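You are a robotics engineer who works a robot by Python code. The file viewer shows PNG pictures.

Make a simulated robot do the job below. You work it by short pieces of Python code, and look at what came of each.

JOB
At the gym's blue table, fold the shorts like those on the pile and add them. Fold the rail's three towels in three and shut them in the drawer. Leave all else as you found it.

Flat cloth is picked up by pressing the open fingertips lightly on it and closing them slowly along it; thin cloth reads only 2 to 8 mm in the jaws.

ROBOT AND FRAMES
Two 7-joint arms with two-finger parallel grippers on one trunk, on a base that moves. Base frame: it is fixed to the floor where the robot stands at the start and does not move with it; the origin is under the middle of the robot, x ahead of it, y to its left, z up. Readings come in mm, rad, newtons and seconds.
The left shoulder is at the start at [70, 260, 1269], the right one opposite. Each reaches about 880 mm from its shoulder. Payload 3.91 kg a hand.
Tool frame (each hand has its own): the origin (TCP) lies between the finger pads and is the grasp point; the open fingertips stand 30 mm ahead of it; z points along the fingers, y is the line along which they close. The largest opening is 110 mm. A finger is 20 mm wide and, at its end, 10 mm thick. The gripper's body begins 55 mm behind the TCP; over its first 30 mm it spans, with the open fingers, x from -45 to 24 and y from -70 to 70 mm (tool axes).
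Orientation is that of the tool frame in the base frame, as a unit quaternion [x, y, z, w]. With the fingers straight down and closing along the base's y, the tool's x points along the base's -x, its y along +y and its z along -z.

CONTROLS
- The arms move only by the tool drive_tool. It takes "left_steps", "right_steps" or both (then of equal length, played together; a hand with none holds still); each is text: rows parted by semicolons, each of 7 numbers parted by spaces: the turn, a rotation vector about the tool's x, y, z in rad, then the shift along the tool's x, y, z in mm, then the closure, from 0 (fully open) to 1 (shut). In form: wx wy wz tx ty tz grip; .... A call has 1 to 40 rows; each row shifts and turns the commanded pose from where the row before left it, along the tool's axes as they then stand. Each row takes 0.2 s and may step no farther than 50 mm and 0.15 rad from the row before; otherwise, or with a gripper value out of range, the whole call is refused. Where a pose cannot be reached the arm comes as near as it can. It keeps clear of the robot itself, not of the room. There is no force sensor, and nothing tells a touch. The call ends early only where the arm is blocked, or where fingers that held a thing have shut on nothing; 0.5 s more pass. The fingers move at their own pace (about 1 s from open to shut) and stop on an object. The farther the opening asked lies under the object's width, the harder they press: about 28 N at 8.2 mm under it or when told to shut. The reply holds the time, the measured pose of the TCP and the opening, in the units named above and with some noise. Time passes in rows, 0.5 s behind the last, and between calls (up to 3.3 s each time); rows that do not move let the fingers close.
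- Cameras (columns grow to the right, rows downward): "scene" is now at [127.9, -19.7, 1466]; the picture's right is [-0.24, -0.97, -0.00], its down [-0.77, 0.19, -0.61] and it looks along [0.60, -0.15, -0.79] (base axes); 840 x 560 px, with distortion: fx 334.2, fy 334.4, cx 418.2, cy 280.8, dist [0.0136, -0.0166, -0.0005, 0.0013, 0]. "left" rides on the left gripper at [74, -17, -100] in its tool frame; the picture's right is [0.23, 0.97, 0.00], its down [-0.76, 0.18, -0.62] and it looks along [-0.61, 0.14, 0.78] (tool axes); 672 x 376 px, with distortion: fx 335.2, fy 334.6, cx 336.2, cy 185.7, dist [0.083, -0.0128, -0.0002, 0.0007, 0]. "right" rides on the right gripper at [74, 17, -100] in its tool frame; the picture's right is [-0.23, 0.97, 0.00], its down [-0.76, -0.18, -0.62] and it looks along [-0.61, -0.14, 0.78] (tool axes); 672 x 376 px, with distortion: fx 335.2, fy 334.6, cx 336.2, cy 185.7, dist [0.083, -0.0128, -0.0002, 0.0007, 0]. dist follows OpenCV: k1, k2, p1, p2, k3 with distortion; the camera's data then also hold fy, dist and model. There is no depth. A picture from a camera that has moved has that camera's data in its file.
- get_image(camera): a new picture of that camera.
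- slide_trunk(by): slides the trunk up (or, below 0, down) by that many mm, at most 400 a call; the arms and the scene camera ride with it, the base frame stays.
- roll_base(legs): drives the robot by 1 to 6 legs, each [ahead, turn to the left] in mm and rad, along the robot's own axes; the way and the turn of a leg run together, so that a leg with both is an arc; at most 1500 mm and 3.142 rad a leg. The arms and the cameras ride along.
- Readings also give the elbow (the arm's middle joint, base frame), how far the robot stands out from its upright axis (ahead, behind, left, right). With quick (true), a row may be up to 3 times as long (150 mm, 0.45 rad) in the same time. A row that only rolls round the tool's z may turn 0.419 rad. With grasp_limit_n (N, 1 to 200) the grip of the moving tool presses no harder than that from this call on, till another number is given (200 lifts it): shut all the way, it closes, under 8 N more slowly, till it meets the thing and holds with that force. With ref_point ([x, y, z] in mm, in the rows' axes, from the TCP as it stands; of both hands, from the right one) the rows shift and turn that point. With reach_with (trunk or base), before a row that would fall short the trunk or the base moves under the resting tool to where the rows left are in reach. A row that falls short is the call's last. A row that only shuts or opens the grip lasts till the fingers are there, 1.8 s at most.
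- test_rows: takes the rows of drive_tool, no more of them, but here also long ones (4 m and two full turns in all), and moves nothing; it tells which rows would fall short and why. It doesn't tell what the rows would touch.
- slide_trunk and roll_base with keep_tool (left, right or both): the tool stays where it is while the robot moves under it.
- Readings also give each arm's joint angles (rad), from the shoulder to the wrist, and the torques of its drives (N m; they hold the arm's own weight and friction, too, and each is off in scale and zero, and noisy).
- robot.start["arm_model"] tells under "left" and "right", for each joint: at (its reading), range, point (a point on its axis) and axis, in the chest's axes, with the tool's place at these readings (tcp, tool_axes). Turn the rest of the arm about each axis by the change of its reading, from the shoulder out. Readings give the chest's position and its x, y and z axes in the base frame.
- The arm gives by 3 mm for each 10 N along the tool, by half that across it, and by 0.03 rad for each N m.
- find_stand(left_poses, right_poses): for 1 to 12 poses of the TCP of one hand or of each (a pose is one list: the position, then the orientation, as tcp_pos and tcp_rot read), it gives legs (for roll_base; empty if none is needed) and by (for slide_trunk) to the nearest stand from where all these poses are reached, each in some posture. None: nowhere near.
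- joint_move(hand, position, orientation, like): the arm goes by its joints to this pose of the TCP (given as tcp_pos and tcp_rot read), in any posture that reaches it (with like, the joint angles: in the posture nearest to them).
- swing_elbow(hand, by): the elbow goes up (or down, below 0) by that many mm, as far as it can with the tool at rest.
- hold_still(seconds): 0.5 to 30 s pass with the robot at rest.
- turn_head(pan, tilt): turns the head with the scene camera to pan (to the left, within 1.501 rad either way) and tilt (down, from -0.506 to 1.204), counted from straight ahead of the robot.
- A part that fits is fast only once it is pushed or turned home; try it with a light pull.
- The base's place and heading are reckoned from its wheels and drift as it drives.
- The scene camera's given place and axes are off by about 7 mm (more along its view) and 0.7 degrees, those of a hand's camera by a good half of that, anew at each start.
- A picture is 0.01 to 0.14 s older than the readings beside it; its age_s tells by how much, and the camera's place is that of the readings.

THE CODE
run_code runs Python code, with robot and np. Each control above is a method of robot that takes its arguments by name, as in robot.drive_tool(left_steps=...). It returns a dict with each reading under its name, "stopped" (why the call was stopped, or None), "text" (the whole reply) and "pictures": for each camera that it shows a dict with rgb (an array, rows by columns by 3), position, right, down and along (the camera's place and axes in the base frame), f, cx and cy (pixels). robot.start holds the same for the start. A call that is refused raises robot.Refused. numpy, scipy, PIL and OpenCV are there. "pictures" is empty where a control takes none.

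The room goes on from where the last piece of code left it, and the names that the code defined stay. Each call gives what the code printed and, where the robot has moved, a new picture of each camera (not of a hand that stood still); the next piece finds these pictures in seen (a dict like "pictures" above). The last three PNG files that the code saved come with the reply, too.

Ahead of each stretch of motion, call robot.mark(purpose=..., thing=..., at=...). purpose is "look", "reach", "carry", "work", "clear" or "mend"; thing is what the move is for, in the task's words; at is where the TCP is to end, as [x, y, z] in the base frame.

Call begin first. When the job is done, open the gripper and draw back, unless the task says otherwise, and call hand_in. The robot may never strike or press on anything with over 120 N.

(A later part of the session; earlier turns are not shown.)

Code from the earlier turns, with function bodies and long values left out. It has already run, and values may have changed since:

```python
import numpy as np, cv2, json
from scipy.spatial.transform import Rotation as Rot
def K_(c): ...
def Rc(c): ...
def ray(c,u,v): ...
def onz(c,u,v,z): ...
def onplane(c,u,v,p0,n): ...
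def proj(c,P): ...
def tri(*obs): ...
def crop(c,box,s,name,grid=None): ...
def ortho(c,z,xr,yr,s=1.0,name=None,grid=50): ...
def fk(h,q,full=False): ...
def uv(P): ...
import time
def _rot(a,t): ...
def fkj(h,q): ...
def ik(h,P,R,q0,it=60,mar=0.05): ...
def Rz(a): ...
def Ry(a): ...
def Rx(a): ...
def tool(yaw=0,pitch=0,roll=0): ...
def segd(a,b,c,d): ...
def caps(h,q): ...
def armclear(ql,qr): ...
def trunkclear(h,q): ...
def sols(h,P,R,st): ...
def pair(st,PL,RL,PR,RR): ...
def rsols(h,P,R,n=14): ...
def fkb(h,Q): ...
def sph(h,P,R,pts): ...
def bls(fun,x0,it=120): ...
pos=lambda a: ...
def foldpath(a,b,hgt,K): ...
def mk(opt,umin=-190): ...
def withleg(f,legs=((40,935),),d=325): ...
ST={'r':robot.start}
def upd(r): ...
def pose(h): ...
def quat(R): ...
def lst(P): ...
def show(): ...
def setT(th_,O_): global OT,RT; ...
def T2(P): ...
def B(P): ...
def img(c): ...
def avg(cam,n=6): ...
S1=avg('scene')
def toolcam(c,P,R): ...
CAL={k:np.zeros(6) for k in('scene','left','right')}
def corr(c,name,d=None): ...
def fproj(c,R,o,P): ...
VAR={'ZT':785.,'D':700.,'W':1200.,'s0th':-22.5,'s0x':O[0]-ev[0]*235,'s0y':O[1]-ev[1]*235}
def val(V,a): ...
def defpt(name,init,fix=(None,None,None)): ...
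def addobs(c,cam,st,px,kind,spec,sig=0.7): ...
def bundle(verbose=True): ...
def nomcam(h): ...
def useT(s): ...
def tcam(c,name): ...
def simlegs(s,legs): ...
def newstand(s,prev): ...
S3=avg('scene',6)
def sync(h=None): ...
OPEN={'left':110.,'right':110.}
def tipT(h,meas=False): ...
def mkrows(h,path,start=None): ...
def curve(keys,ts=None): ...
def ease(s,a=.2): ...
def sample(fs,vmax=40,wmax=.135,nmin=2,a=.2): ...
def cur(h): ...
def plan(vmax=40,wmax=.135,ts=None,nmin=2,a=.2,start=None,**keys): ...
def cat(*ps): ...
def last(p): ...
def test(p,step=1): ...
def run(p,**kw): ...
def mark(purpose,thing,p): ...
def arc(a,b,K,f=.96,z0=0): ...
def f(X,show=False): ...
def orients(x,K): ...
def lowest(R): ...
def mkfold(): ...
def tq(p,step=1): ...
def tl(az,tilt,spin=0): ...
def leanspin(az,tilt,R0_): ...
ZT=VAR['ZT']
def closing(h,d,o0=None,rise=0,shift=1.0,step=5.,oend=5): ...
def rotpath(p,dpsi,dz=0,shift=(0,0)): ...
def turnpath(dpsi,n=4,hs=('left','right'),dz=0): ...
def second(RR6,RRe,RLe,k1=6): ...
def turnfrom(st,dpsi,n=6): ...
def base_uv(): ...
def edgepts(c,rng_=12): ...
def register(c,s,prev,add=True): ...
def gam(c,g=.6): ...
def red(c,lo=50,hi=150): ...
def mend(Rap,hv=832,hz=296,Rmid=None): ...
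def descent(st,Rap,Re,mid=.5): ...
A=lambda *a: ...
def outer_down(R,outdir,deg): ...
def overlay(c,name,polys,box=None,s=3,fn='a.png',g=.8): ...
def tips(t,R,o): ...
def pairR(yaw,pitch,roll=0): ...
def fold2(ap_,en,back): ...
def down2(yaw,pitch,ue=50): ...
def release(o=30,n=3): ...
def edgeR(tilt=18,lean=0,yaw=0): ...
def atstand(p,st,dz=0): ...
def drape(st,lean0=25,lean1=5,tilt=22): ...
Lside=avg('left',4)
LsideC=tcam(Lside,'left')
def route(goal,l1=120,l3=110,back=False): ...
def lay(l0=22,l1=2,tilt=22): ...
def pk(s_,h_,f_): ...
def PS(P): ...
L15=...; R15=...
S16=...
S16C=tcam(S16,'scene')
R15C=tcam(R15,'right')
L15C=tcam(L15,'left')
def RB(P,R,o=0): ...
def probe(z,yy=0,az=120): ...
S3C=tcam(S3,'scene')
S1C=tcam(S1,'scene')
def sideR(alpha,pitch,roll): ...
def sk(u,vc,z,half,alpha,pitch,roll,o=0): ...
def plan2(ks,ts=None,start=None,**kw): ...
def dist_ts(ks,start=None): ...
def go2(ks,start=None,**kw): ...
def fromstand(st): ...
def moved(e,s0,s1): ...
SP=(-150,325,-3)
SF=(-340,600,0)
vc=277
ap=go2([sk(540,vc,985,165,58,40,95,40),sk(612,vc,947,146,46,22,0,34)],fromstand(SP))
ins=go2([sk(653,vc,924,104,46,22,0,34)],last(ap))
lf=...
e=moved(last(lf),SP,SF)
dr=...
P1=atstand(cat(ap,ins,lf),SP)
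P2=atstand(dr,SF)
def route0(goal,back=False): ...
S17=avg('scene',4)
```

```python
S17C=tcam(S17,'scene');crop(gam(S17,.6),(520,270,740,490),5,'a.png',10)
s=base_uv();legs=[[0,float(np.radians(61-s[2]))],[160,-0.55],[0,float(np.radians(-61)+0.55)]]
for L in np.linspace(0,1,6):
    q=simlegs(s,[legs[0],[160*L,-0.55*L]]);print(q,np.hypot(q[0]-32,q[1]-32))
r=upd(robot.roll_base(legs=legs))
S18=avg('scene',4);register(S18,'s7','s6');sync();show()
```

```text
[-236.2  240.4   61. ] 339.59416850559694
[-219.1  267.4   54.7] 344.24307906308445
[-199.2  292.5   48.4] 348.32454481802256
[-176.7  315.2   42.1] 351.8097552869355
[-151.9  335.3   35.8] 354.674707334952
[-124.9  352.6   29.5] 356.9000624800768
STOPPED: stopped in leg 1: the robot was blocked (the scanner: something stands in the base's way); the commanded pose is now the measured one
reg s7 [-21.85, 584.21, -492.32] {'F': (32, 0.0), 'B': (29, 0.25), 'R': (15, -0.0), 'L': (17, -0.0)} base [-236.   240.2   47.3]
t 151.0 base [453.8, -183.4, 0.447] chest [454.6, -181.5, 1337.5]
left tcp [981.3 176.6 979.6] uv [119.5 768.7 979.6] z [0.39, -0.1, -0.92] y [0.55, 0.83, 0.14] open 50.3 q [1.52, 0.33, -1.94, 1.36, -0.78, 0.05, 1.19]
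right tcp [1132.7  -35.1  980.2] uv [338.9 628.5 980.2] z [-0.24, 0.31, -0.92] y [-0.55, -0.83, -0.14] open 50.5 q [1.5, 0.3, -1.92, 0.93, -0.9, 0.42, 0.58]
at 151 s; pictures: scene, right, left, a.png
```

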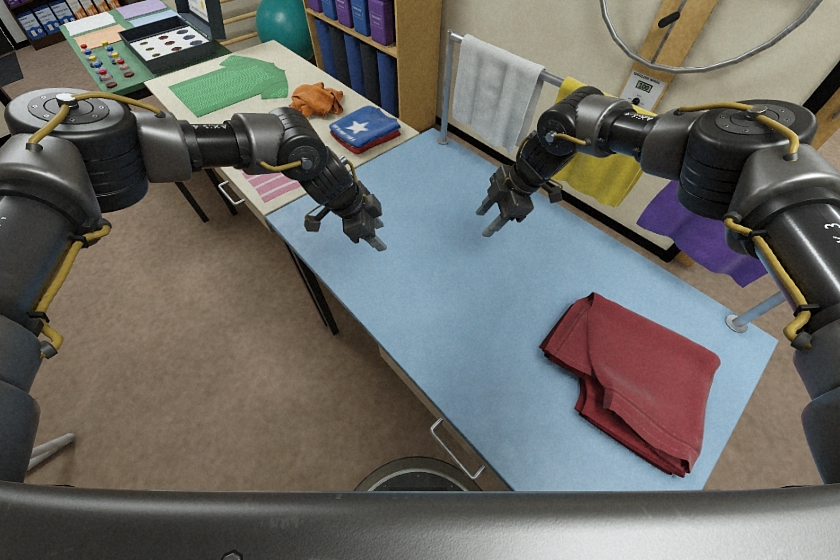

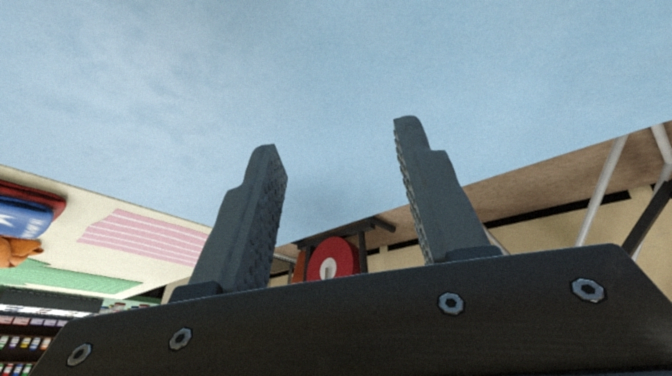

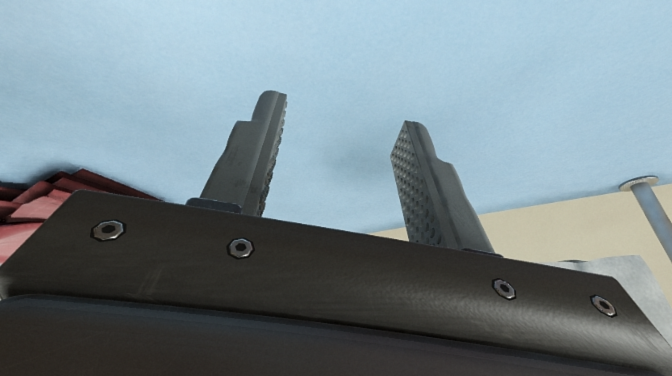

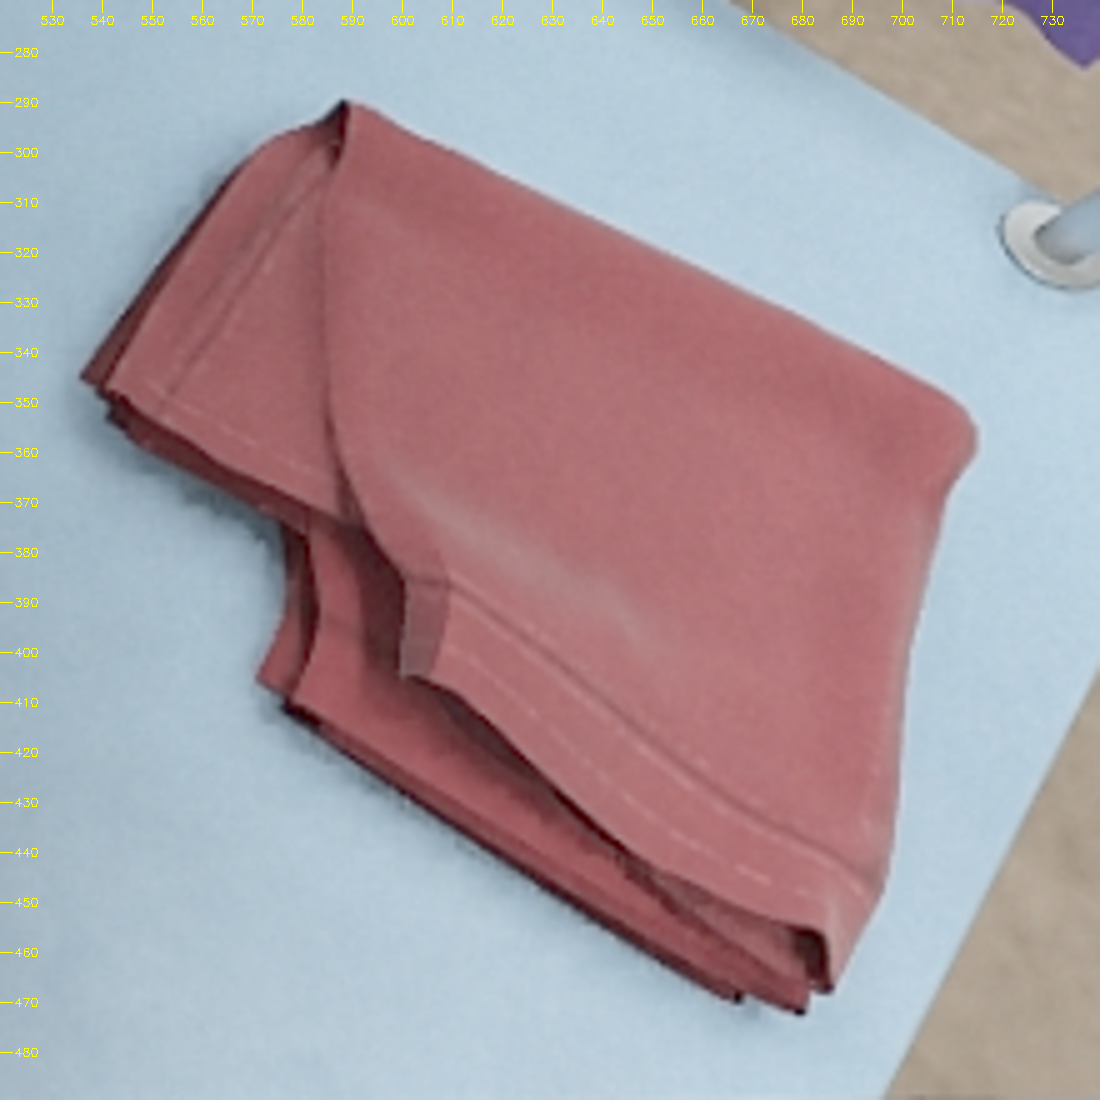

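```python
SP=(-236,240,1);vc=277
for dz,al,pt in((-130,36,18),(-180,38,15),(-230,40,12),(-230,36,15),(-260,42,10)):
    st0=fromstand(SP)
    ap=go2([sk(540,vc,985,165,52,36,95,40),sk(606,vc,940,138,al,pt,0,34)],st0)
    ins=go2([sk(655,vc,924,106,al,pt,0,34)],last(ap))
    pre={h:[(st0[h][0],st0[h][1],50)] for h in st0}
    print(dz,al,pt,tq(atstand(cat(pre,ap,ins),SP,dz)))
```

```text
-130 36 18 ok /32
-180 38 15 ok /32
-230 40 12 ok /33
-230 36 15 ok /32
-260 42 10 ok /33
at 151 s; pictures: scene
```

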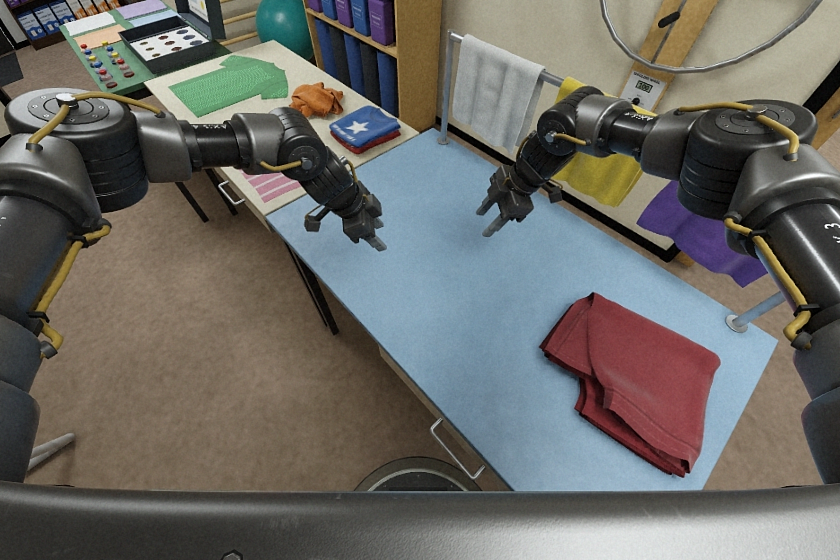

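```python
robot.mark(purpose='reach',thing='purple towel',at=lst(B((630,400,935))))
s=base_uv();r=upd(robot.roll_base(legs=[[0,float(np.radians(1-s[2]))]]))
if not r.get('stopped'):
    r=upd(robot.slide_trunk(by=-180,keep_tool='both'))
S18=avg('scene',4);register(S18,'s8','s5');sync();show()
```

```text
reg s8 [-21.31, 585.08, -489.39] {'F': (30, 0.01), 'B': (30, -1.12), 'R': (21, -0.24), 'L': (10, 0.28)} base [-233.5  239.3    1.3]
t 157.1 base [456.1, -180.9, -0.348] chest [454.5, -181.6, 1160.4]
left tcp [1079.1 -305.5  980. ] uv [393.4 350.9 980. ] z [0.2, -0.34, -0.92] y [0.97, 0.18, 0.14] open 50.3 q [1.83, 0.37, -1.83, 1.48, -1.01, 0.22, 1.33]
right tcp [1034.9 -562.   981. ] uv [445.4  95.8 981. ] z [0.06, 0.39, -0.92] y [-0.97, -0.18, -0.14] open 50.5 q [1.8, 0.34, -1.86, 1.06, -1.13, 0.53, 0.66]
at 157 s; pictures: scene, right, left
```

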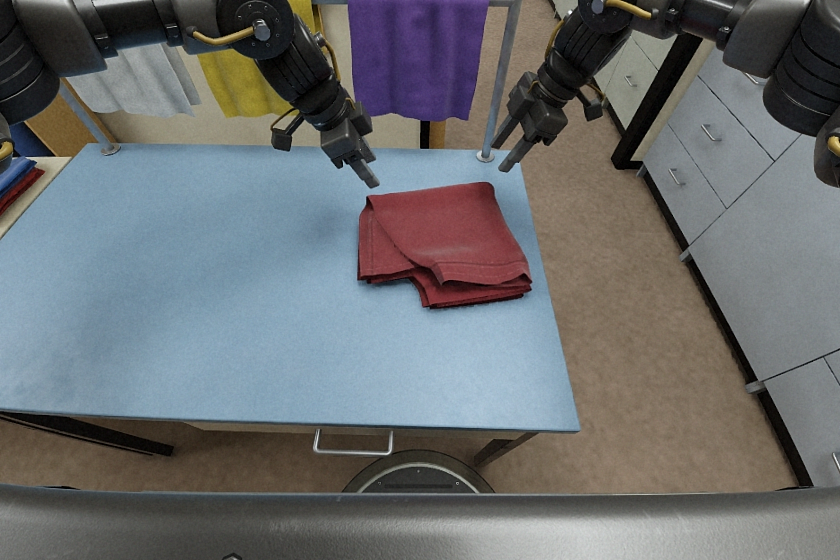

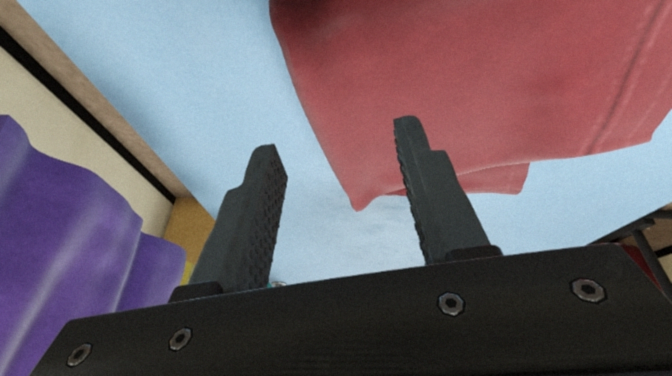

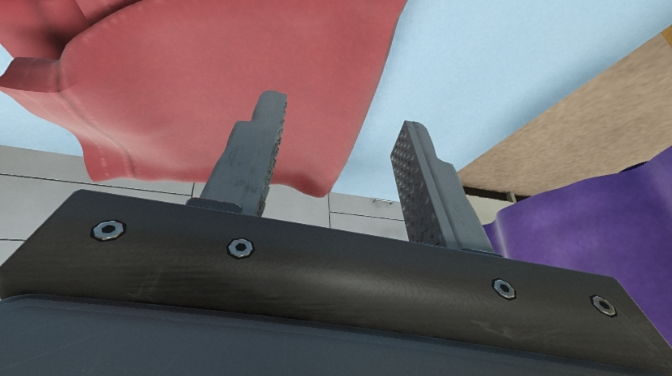

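```python
t0=time.time();bundle(False);print(time.time()-t0,{k:round(float(VAR[k]),1) for k in('ZT','D','W','hLu','hLv','hRv','hLz','dBLu','dBLv','dBLz')},CAL)
ZT=VAR['ZT']
def TC(c,n,s): useT(s);return tcam(c,n)
S3C=TC(S3,'scene','s2');S1C=TC(S1,'scene','s0');LsideC=TC(Lside,'left','s4');S16C=TC(S16,'scene','s5');R15C=TC(R15,'right','s5');L15C=TC(L15,'left','s5');S17C=TC(S17,'scene','s6');S18C=TC(S18,'scene','s8');sync()
crop(gam(S18,.8),(330,60,530,170),7,'a.png',10)
print('purple front L',tri((S16C,370,178),(R15C,118.5,108.5),(LsideC,434,181),(S3C,518,157)))
print('purple front R',tri((S16C,462,181.3),(L15C,535,94),(S3C,601,147),(S1C,503.5,111.5)))
print(proj(S18C,[[649.6,405.5,912.9],[649.2,148.8,907.1]]),base_uv())
```

```text
1.6335179805755615 {'ZT': 795.1, 'D': 699.4, 'W': 1180.6, 'hLu': -26.8, 'hLv': 425.1, 'hRv': 299.3, 'hLz': 703.0, 'dBLu': 6.5, 'dBLv': 656.2, 'dBLz': 661.4} {'scene': array([-4.1,  0.8,  9.2,  4.3,  3.7, -4.8]), 'left': array([-2.6,  3.7,  0.4, -6. ,  1.4,  2. ]), 'right': array([-0.7, -6.7,  0.3, -0.8, -0.2, -3.2])}
purple front L (array([650. , 405.3, 912.5]), [2.9, 3.8, 1.1, 0.6])
purple front R (array([649.7, 148.5, 906.5]), [0.7, 1.7, 1.7, 1.1])
[[357.9 115.2]
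 [467.8 119.8]] [-233.6  239.3    1.3]
at 157 s; pictures: a.png
```

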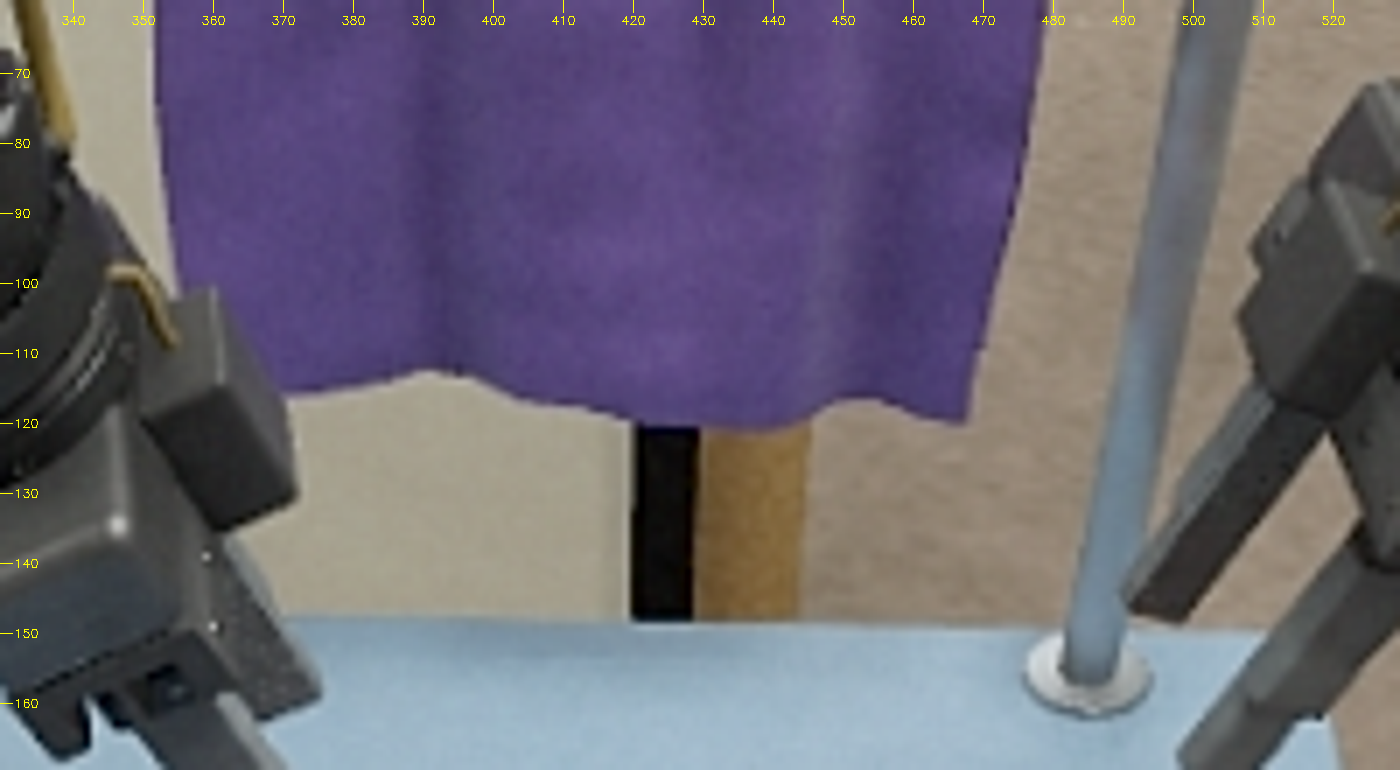

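```python
def cornerkey(h,E,al,pt,o,depth=20,back=0,clear=5,dz=13):
    sg=1 if h=='right' else -1;a=np.radians(al);d=A(np.cos(a),sg*np.sin(a),0);n=A(np.sin(a),-sg*np.cos(a),0)
    R=sideR(al,pt,0)[0 if h=='left' else 1];t=np.array(E,float)+depth*d+(clear-o/2)*n+A(0,0,dz)
    return (t-back*R[:,2],R,o)
EL=A(650,405.3,912.5);ER=A(649.7,148.5,906.5);al,pt=38,15
ck=lambda back:(cornerkey('left',EL,al,pt,32,back=back),cornerkey('right',ER,al,pt,32,back=back))
print(ck(0)[0][0],ck(0)[1][0],ck(55)[0][0],ck(55)[1][0])
ap=go2([sk(520,277,975,155,54,36,95,42),ck(55)]);ins=go2([ck(0)],last(ap))
t=tq(cat(ap,ins));print(t,len(ap['left']))
if t.startswith('ok'):
    mark('reach','purple towel',ins);run(ap)
```

```text
[659.  384.3 925.5] [658.7 169.5 919.5] [617.1 417.  939.7] [616.8 136.8 933.7]
ok /32 30
left tip [616.7 417.4 939. ] err [-0.4  0.4 -0.7] rot err 0.003 open 32.3 q [1.51, 0.42, -2.16, 0.92, 0.32, 0.15, -1.3] elbow [ 181.6  640.3 1118. ]
right tip [616.3 137.5 932.7] err [-0.5  0.7 -1. ] rot err 0.005 open 32.5 q [1.52, 0.38, -2.16, 1.02, 0.28, -0.01, -1.3] elbow [ 203.5 -128.3 1122. ]
rows 30 t 163.8 chest z 1158.0
at 164 s; pictures: scene, right, left
```

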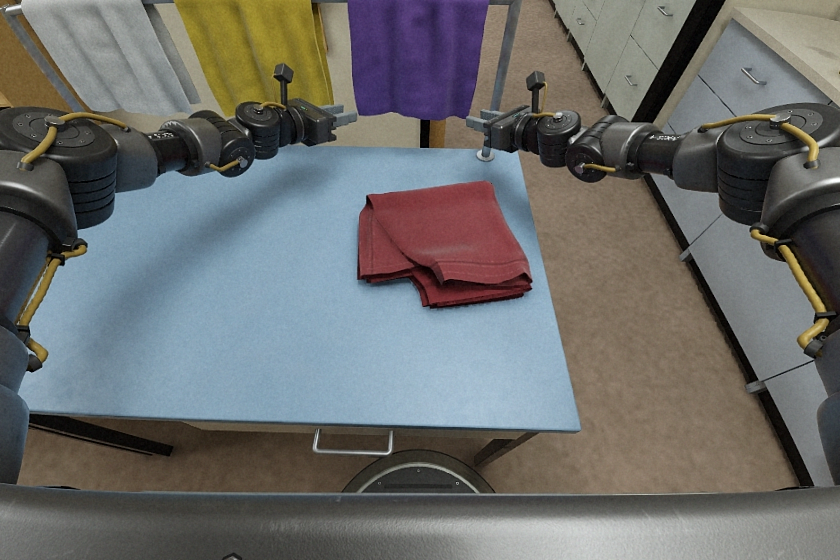

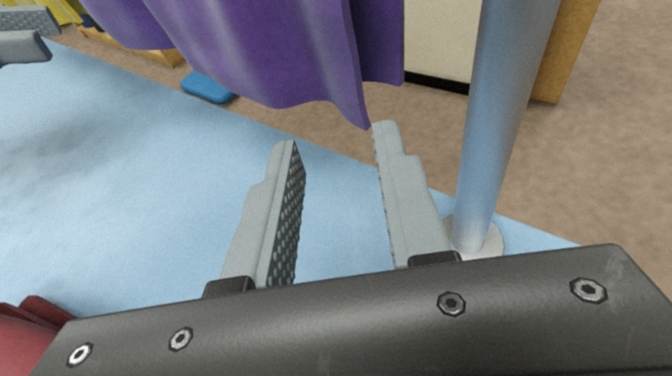

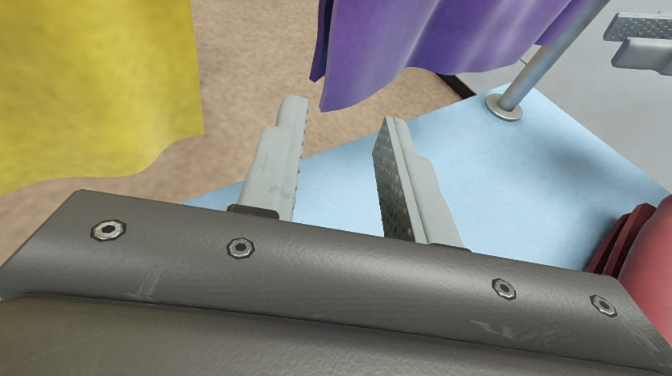

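```python
L19=avg('left',3);R19=avg('right',3);S19=avg('scene',4);L19C=tcam(L19,'left');R19C=tcam(R19,'right');S19C=tcam(S19,'scene')
crop(gam(L19,.7),(270,0,430,160),5,'a.png',10);crop(gam(R19,.7),(270,20,430,180),5,'b.png',10);crop(gam(S19,.7),(320,80,500,140),8,'c.png',10)
print(proj(L19C,[EL,(677.5,393.4,909.7)]),proj(R19C,[ER]))
```

```text
[[316.5 113.5]
 [308.   82.1]] [[366.  133.6]]
at 164 s; pictures: a.png, b.png, c.png
```

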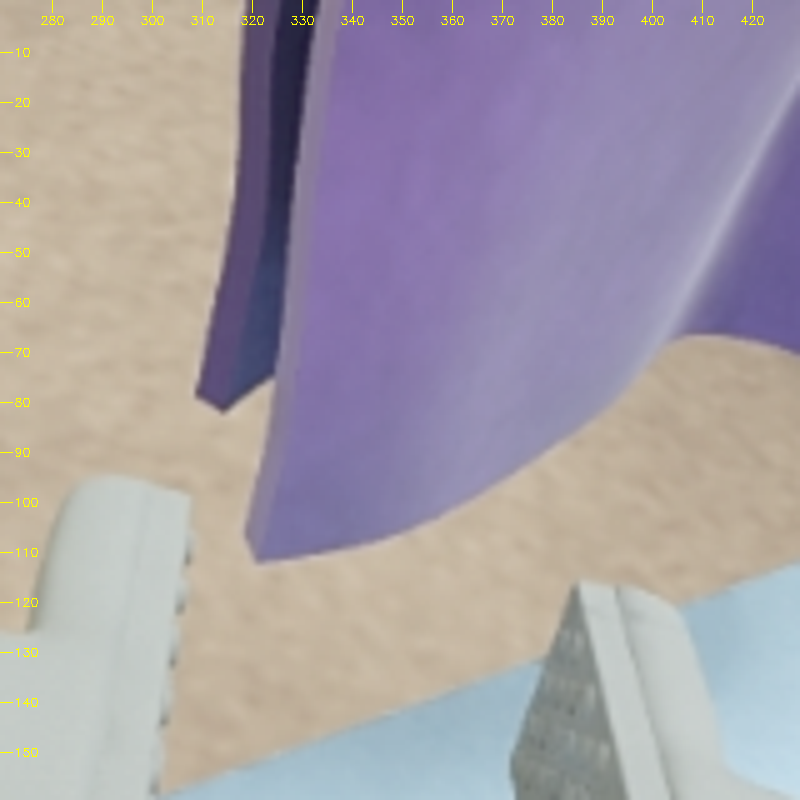

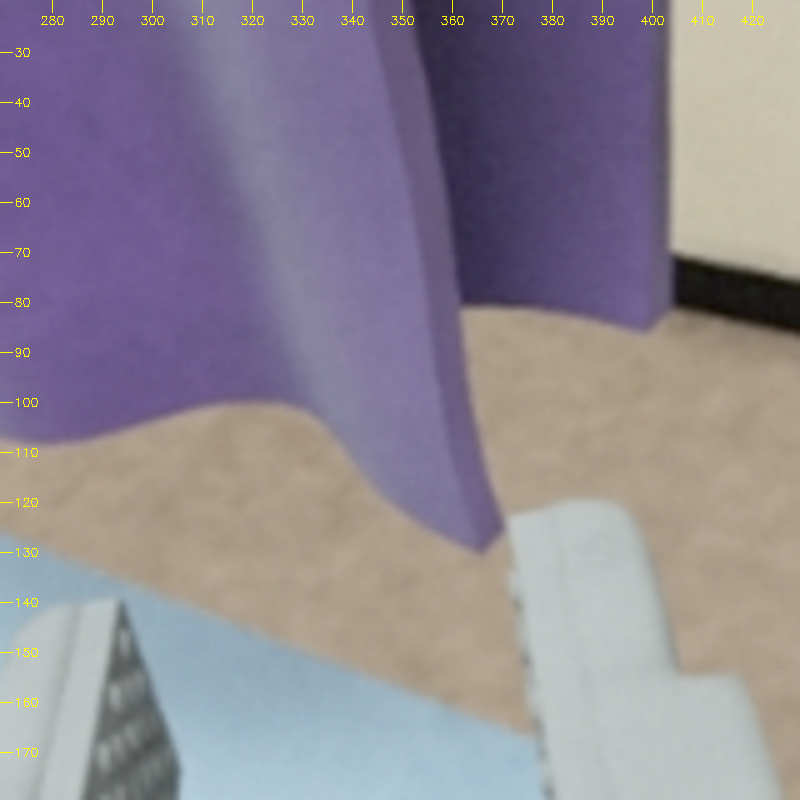

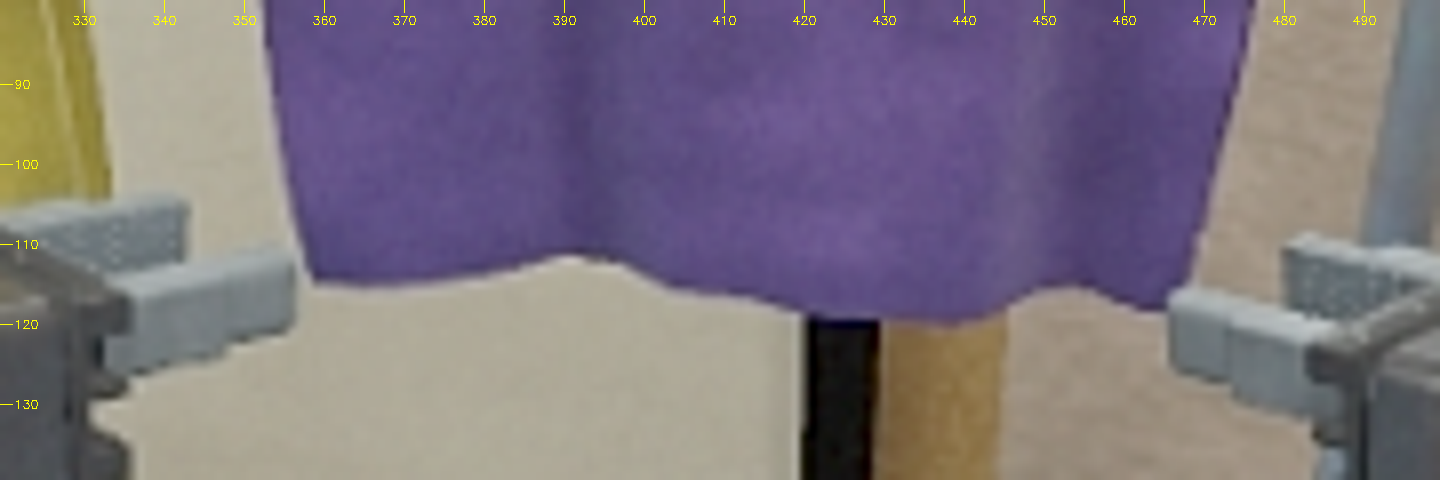

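```python
EL,e1=tri((L19C,320,110),(S19C,358.7,114.8));ER,e2=tri((R19C,368,128),(S18C,467.8,119.7));print(EL,e1,ER,e2)
print('back L',tri((L19C,311,80.5),(S3C,517.5,151.5),(LsideC,439.5,180.5)),'back R',onz(R19C,401,84,908))
ck=lambda back:(cornerkey('left',EL,al,pt,32,back=back,depth=21,clear=6),cornerkey('right',ER,al,pt,32,back=back,depth=22,clear=7))
ins=go2([ck(0)],vmax=16,a=.3);t=tq(ins);print(t,ck(0)[0][0],ck(0)[1][0])
if t.startswith('ok'):
    mark('reach','purple towel',ins);run(ins)
```

```text
[650.3 403.  912.3] [1.3, 1.3] [653.1 149.  906.1] [1.0, 1.0]
back L (array([679.1, 391.5, 908.7]), [1.3, 1.1, 0.2]) back R [691.1 149.4 908. ]
ok /6 [660.7 382.2 925.3] [664.9 169.6 919.1]
left tip [660.7 382.7 925.2] err [ 0.   0.5 -0.1] rot err 0.003 open 32.3 q [1.36, 0.15, -2.05, 0.35, 0.28, 0.42, -1.26] elbow [ 195.6  538.5 1063. ]
right tip [664.1 169.7 917.4] err [-0.8  0.1 -1.7] rot err 0.005 open 32.5 q [1.38, 0.13, -2.09, 0.47, 0.25, 0.25, -1.25] elbow [ 211.8  -33.8 1070. ]
rows 6 t 165.3 chest z 1158.0
at 165 s; pictures: scene, right, left
```

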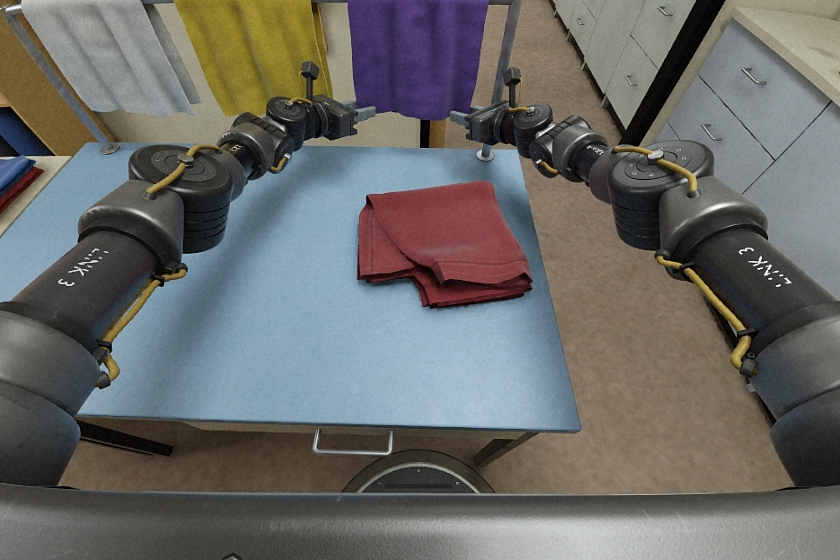

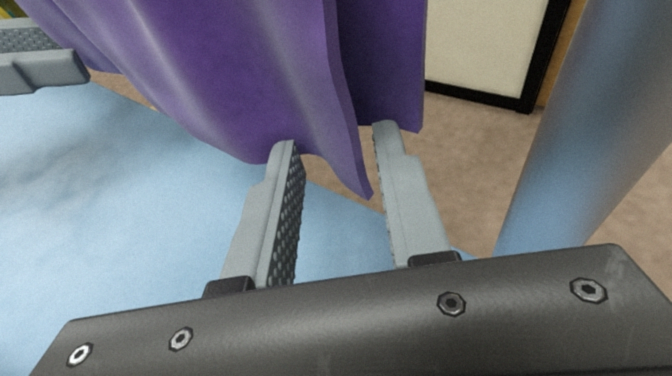

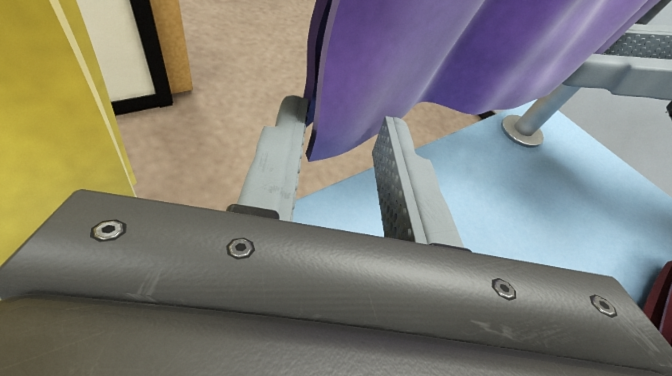

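```python
def closeside(back=(1.5,0)):
    out={}
    for h,b in zip(('left','right'),back):
        t,R,o=cur(h);sg=1 if h=='right' else -1;n=R[:,1]*np.sign(R[0,1])
        out[h]=[(t+n*.25*(o-max(op,4))-b*R[:,2],R,op) for op in (26,19,12,0,0,0)]
    return out
p=closeside();mark('work','purple towel',p);run(p)
l,r_=cur('left')[0],cur('right')[0];print(l,r_,np.linalg.norm(l-r_))
```

```text
left tip [663.7 389.2 924.9] err [-0.1  0.6 -0.8] rot err 0.004 open 4.0 q [1.32, 0.1, -1.97, 0.21, 0.24, 0.52, -1.31] elbow [ 195.2  520.1 1054. ]
right tip [669.  164.3 918. ] err [-0.3  0.1 -1.1] rot err 0.006 open 3.7 q [1.36, 0.1, -2.07, 0.37, 0.25, 0.31, -1.25] elbow [ 209.6  -22.9 1063. ]
rows 6 t 166.8 chest z 1158.0
[663.9 388.6 925.7] [669.2 164.1 919.1] 224.6068746065672
at 167 s; pictures: scene, right, left
```

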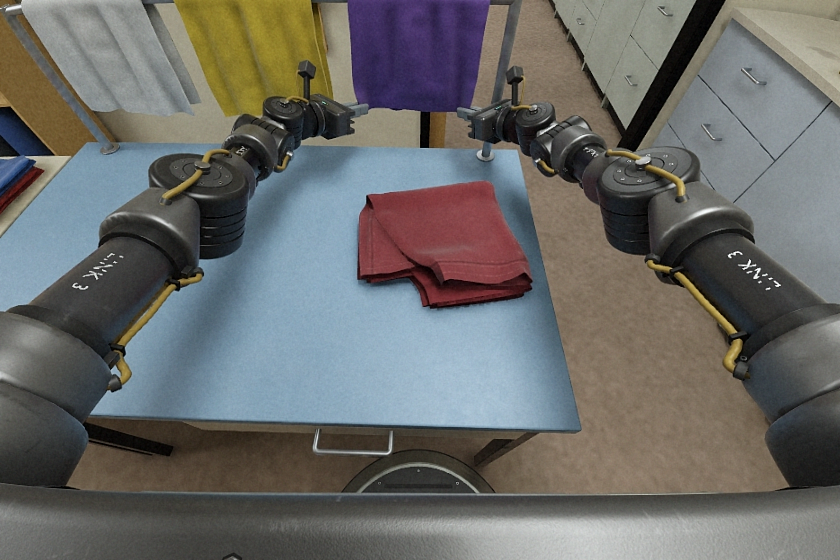

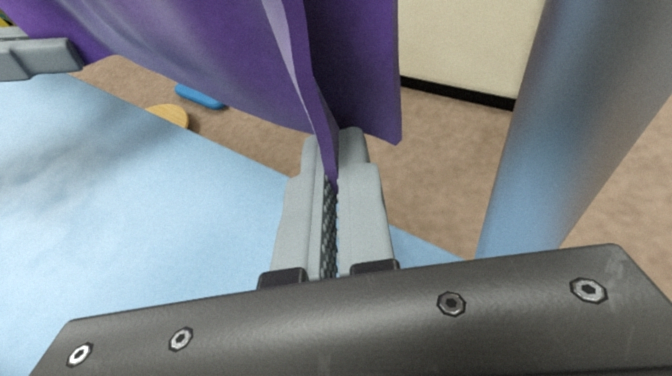

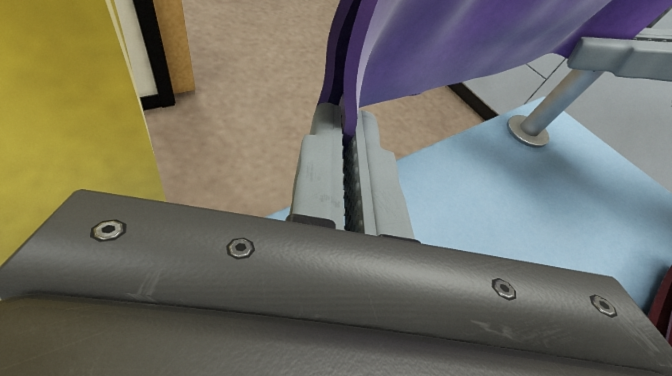

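```python
vc=276.5
lf=go2([sk(595,vc,950,111,42,17,22),sk(515,vc,1085,110,49,20,88),sk(478,vc,1225,109,55,22,150)],vmax=34)
t=tq(lf);print(t,len(lf['left']))
if t.startswith('ok'):
    mark('carry','purple towel',lf);r=run(lf)
    if not r.get('stopped') and min(ST['r']['left_opening'],ST['r']['right_opening'])>2:
        upd(robot.slide_trunk(by=180));sync();show()
```

```text
ok /25 25
left tip [ 477.1  385.7 1224.2] err [-0.9  0.2 -0.8] rot err 0.004 open 4.0 q [1.8, 0.68, -1.33, 1.41, -0.78, 0.28, 1.07] elbow [ 128.4  721.6 1238. ]
right tip [ 478.   168.7 1224.5] err [-0.   1.2 -0.5] rot err 0.005 open 3.6 q [1.84, 0.62, -1.38, 1.49, -0.73, 0.14, 1.18] elbow [ 159.1 -206.9 1248. ]
rows 25 t 172.5 chest z 1157.6
t 175.1 base [456.1, -180.9, -0.348] chest [454.1, -181.5, 1338.3]
left tcp [1163.4 -276.5 1414.8] uv [ 461.3  408.7 1414.8] z [0.53, -0.76, -0.37] y [0.82, 0.34, 0.46] open 4.0 q [1.81, 0.68, -1.34, 1.41, -0.77, 0.28, 1.07]
right tcp [1068.4 -522.2 1415.1] uv [ 462.2  145.3 1415.1] z [0.53, 0.76, -0.38] y [-0.82, 0.34, -0.46] open 3.6 q [1.84, 0.62, -1.39, 1.48, -0.73, 0.15, 1.19]
at 175 s; pictures: scene, right, left
```

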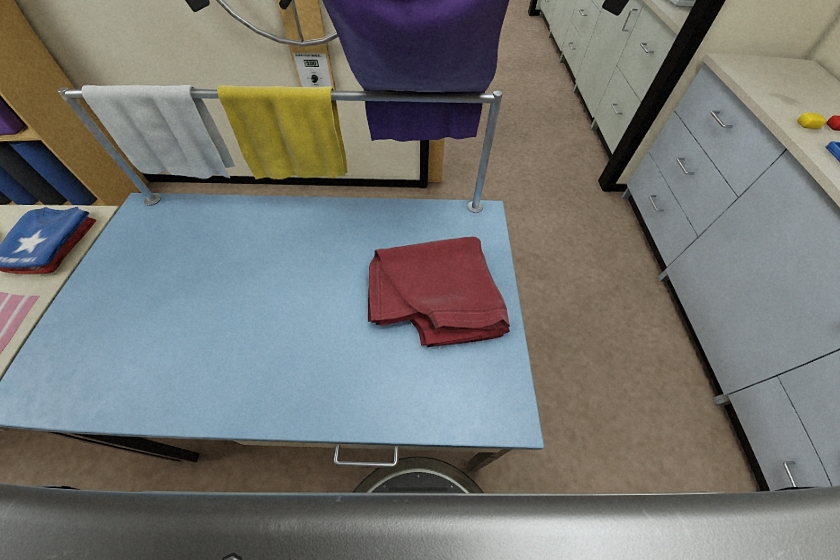

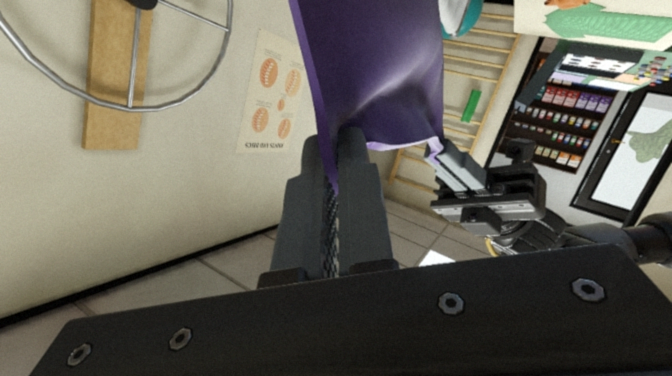

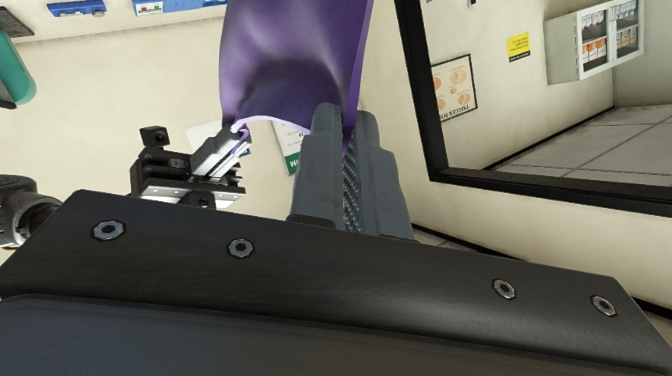

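```python
robot.mark(purpose='carry',thing='purple towel',at=lst(B((310,385,1415))))
r=upd(robot.roll_base(legs=[[-150,0]]));sync();show()
```

```text
t 177.7 base [311.1, -130.1, -0.352] chest [315.6, -131.5, 1337.3]
left tcp [1025.3 -226.  1413.6] uv [ 314.3  405.5 1413.6] z [0.53, -0.76, -0.37] y [0.82, 0.34, 0.46] open 4.0 q [1.81, 0.68, -1.34, 1.41, -0.77, 0.28, 1.07]
right tcp [ 930.3 -471.7 1414.1] uv [ 315.2  142.1 1414.1] z [0.53, 0.76, -0.38] y [-0.82, 0.34, -0.46] open 3.6 q [1.84, 0.62, -1.39, 1.48, -0.73, 0.15, 1.19]
at 178 s; pictures: scene, right, left
```

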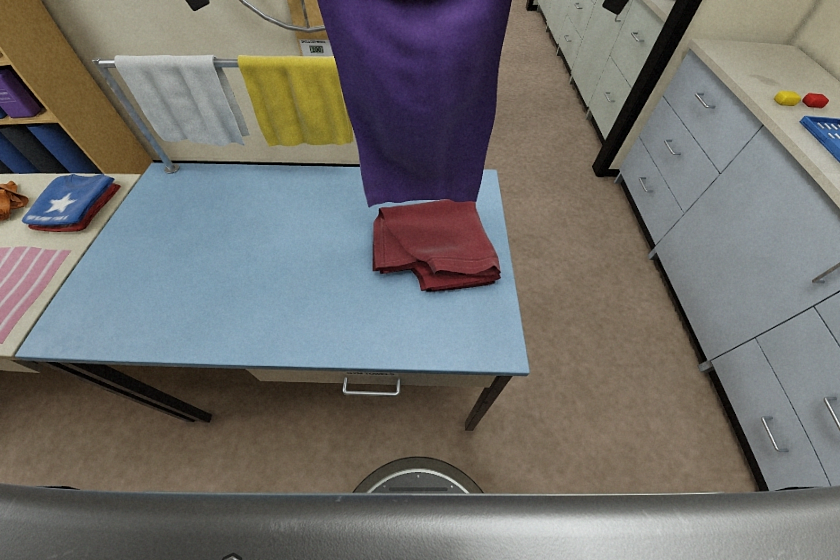

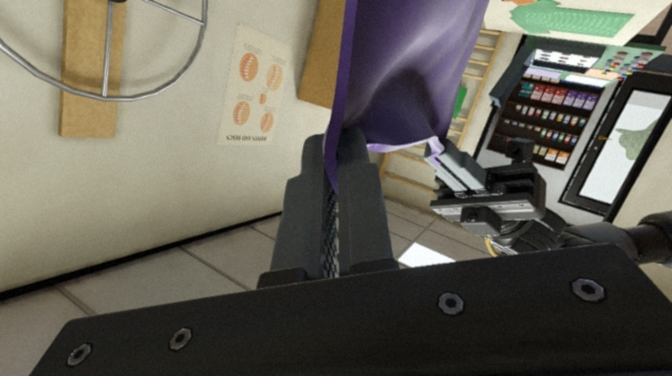

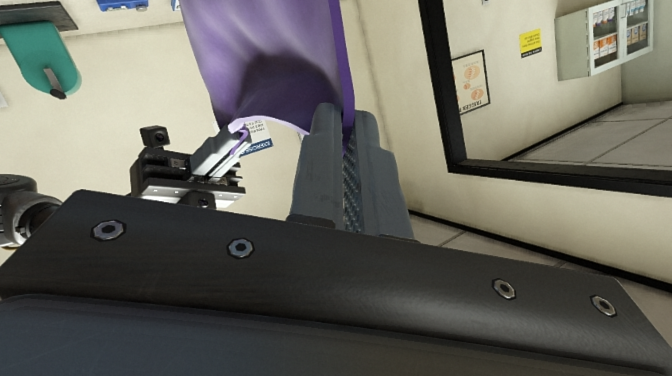

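```python
S=avg('scene',4)
register(S,'s9','s8'); sync(); show()
from PIL import Image
Image.fromarray(S['rgb']).resize((1680,1120),Image.LANCZOS).save('s.png')
```

```text
reg s9 [-21.26, 585.38, -489.59] {'F': (39, -0.01), 'B': (22, 0.12), 'R': (23, -0.05), 'L': (23, 0.22)} base [-381.3  235.9    1.3]
t 177.7 base [311.1, -130.1, -0.352] chest [315.6, -131.5, 1337.3]
left tcp [1025.3 -226.  1413.6] uv [ 314.4  405.2 1413.6] z [0.53, -0.76, -0.37] y [0.82, 0.34, 0.46] open 4.0 q [1.81, 0.68, -1.34, 1.41, -0.77, 0.28, 1.07]
right tcp [ 930.3 -471.7 1414.1] uv [ 314.9  141.8 1414.1] z [0.53, 0.76, -0.38] y [-0.82, 0.34, -0.46] open 3.6 q [1.84, 0.62, -1.39, 1.48, -0.73, 0.15, 1.19]
at 182 s; pictures: s.png
```

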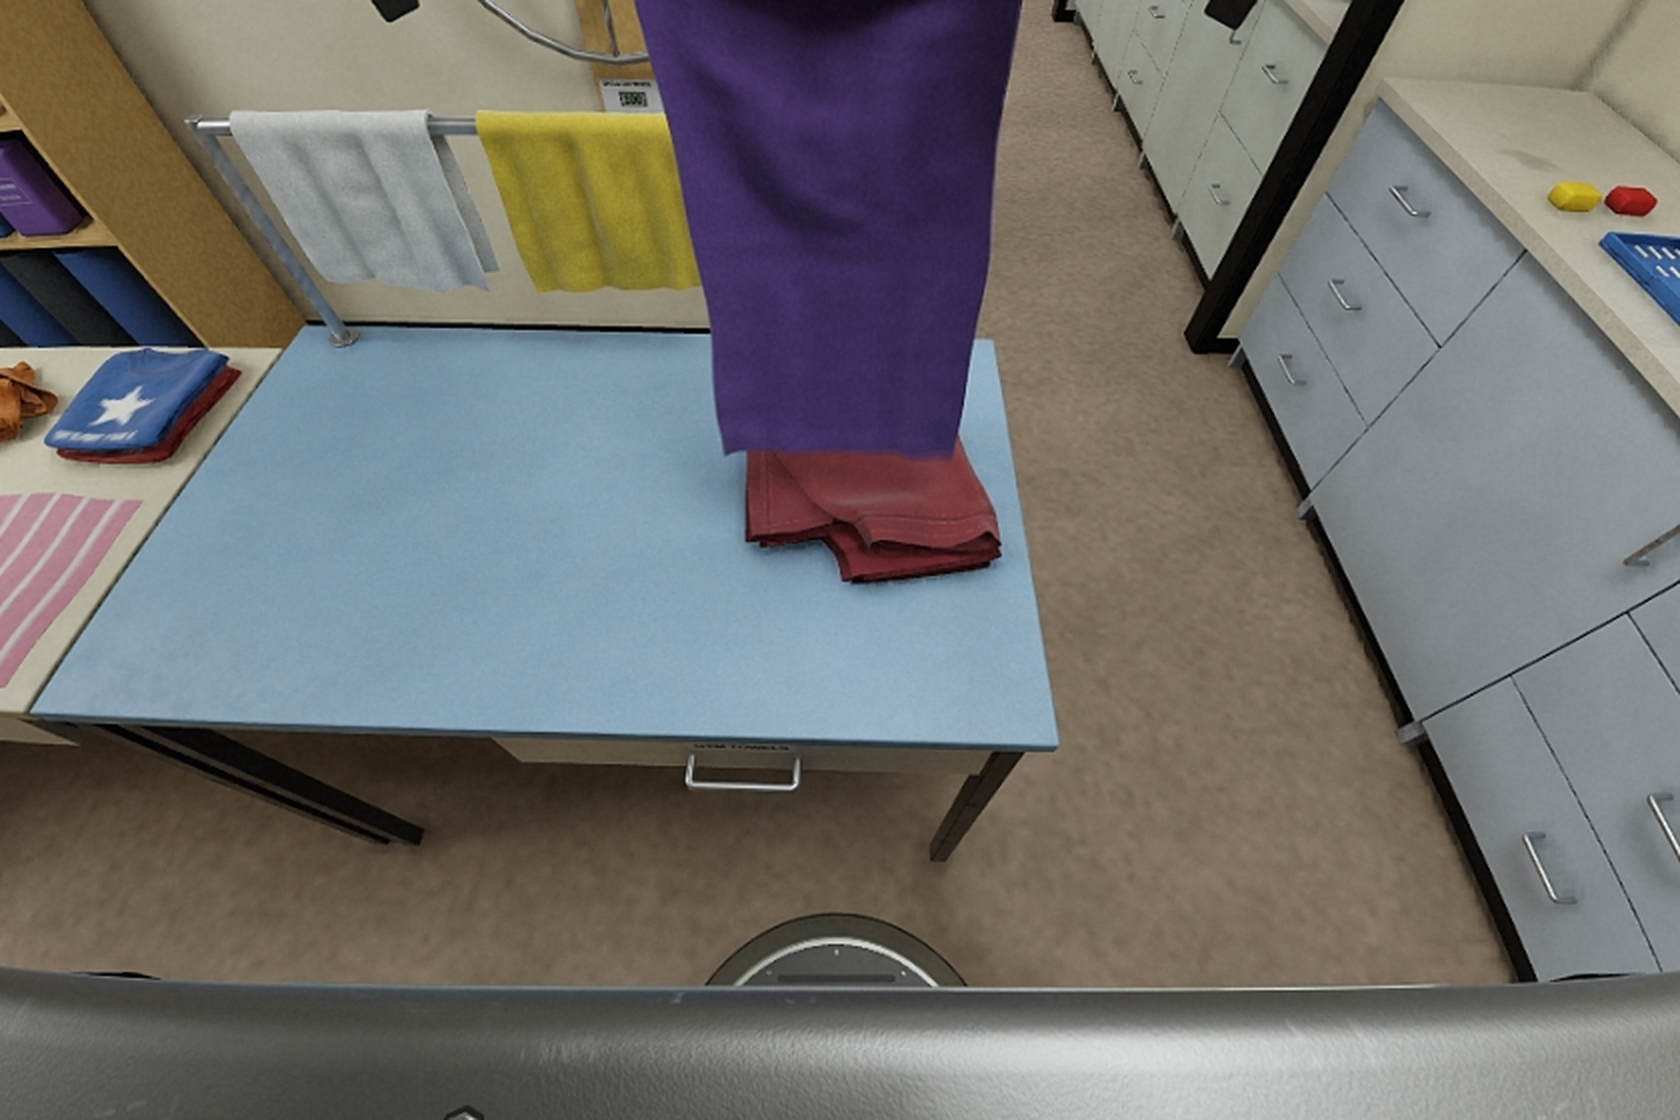

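```python
C=tcam(S,'scene')
for px in((361.5,226.5),(477.5,229.5)): print(onplane(C,*px,A(330,0,0),A(1,0,0)))
legs=route(A(-345,600,0),l1=45,l3=45)
e=fromstand((-345,600,0));print(e['left'][0],e['right'][0])
```

```text
[330.  398.5 896.9]
[330.  105.5 895.8]
[[45.0, 1.6087], [305.8, 0.0], [45.0, -1.6315]] [array([-354. ,  265.5,   93.5]), array([-372.5,  570.8,   93.5]), array([-345.,  600.,   -0.])]
[ 369.7  730.2 1402.4] [ 365.3  512.4 1402.7]
at 182 s; pictures: none, as the robot has not moved
```

```python
S=avg('scene',4);Lc=avg('left',3);Rcam=avg('right',3)
C=tcam(S,'scene');print(C['position'])
crop(gam(S,.7),(300,0,540,280),4,'a.png',20)
Image.fromarray(np.vstack([gam(Lc,.7)['rgb'],gam(Rcam,.7)['rgb']])).resize((1008,1128),Image.LANCZOS).save('b.png')
```

```text
[-253.9  243.2 1521.1]
at 183 s; pictures: a.png, b.png
```

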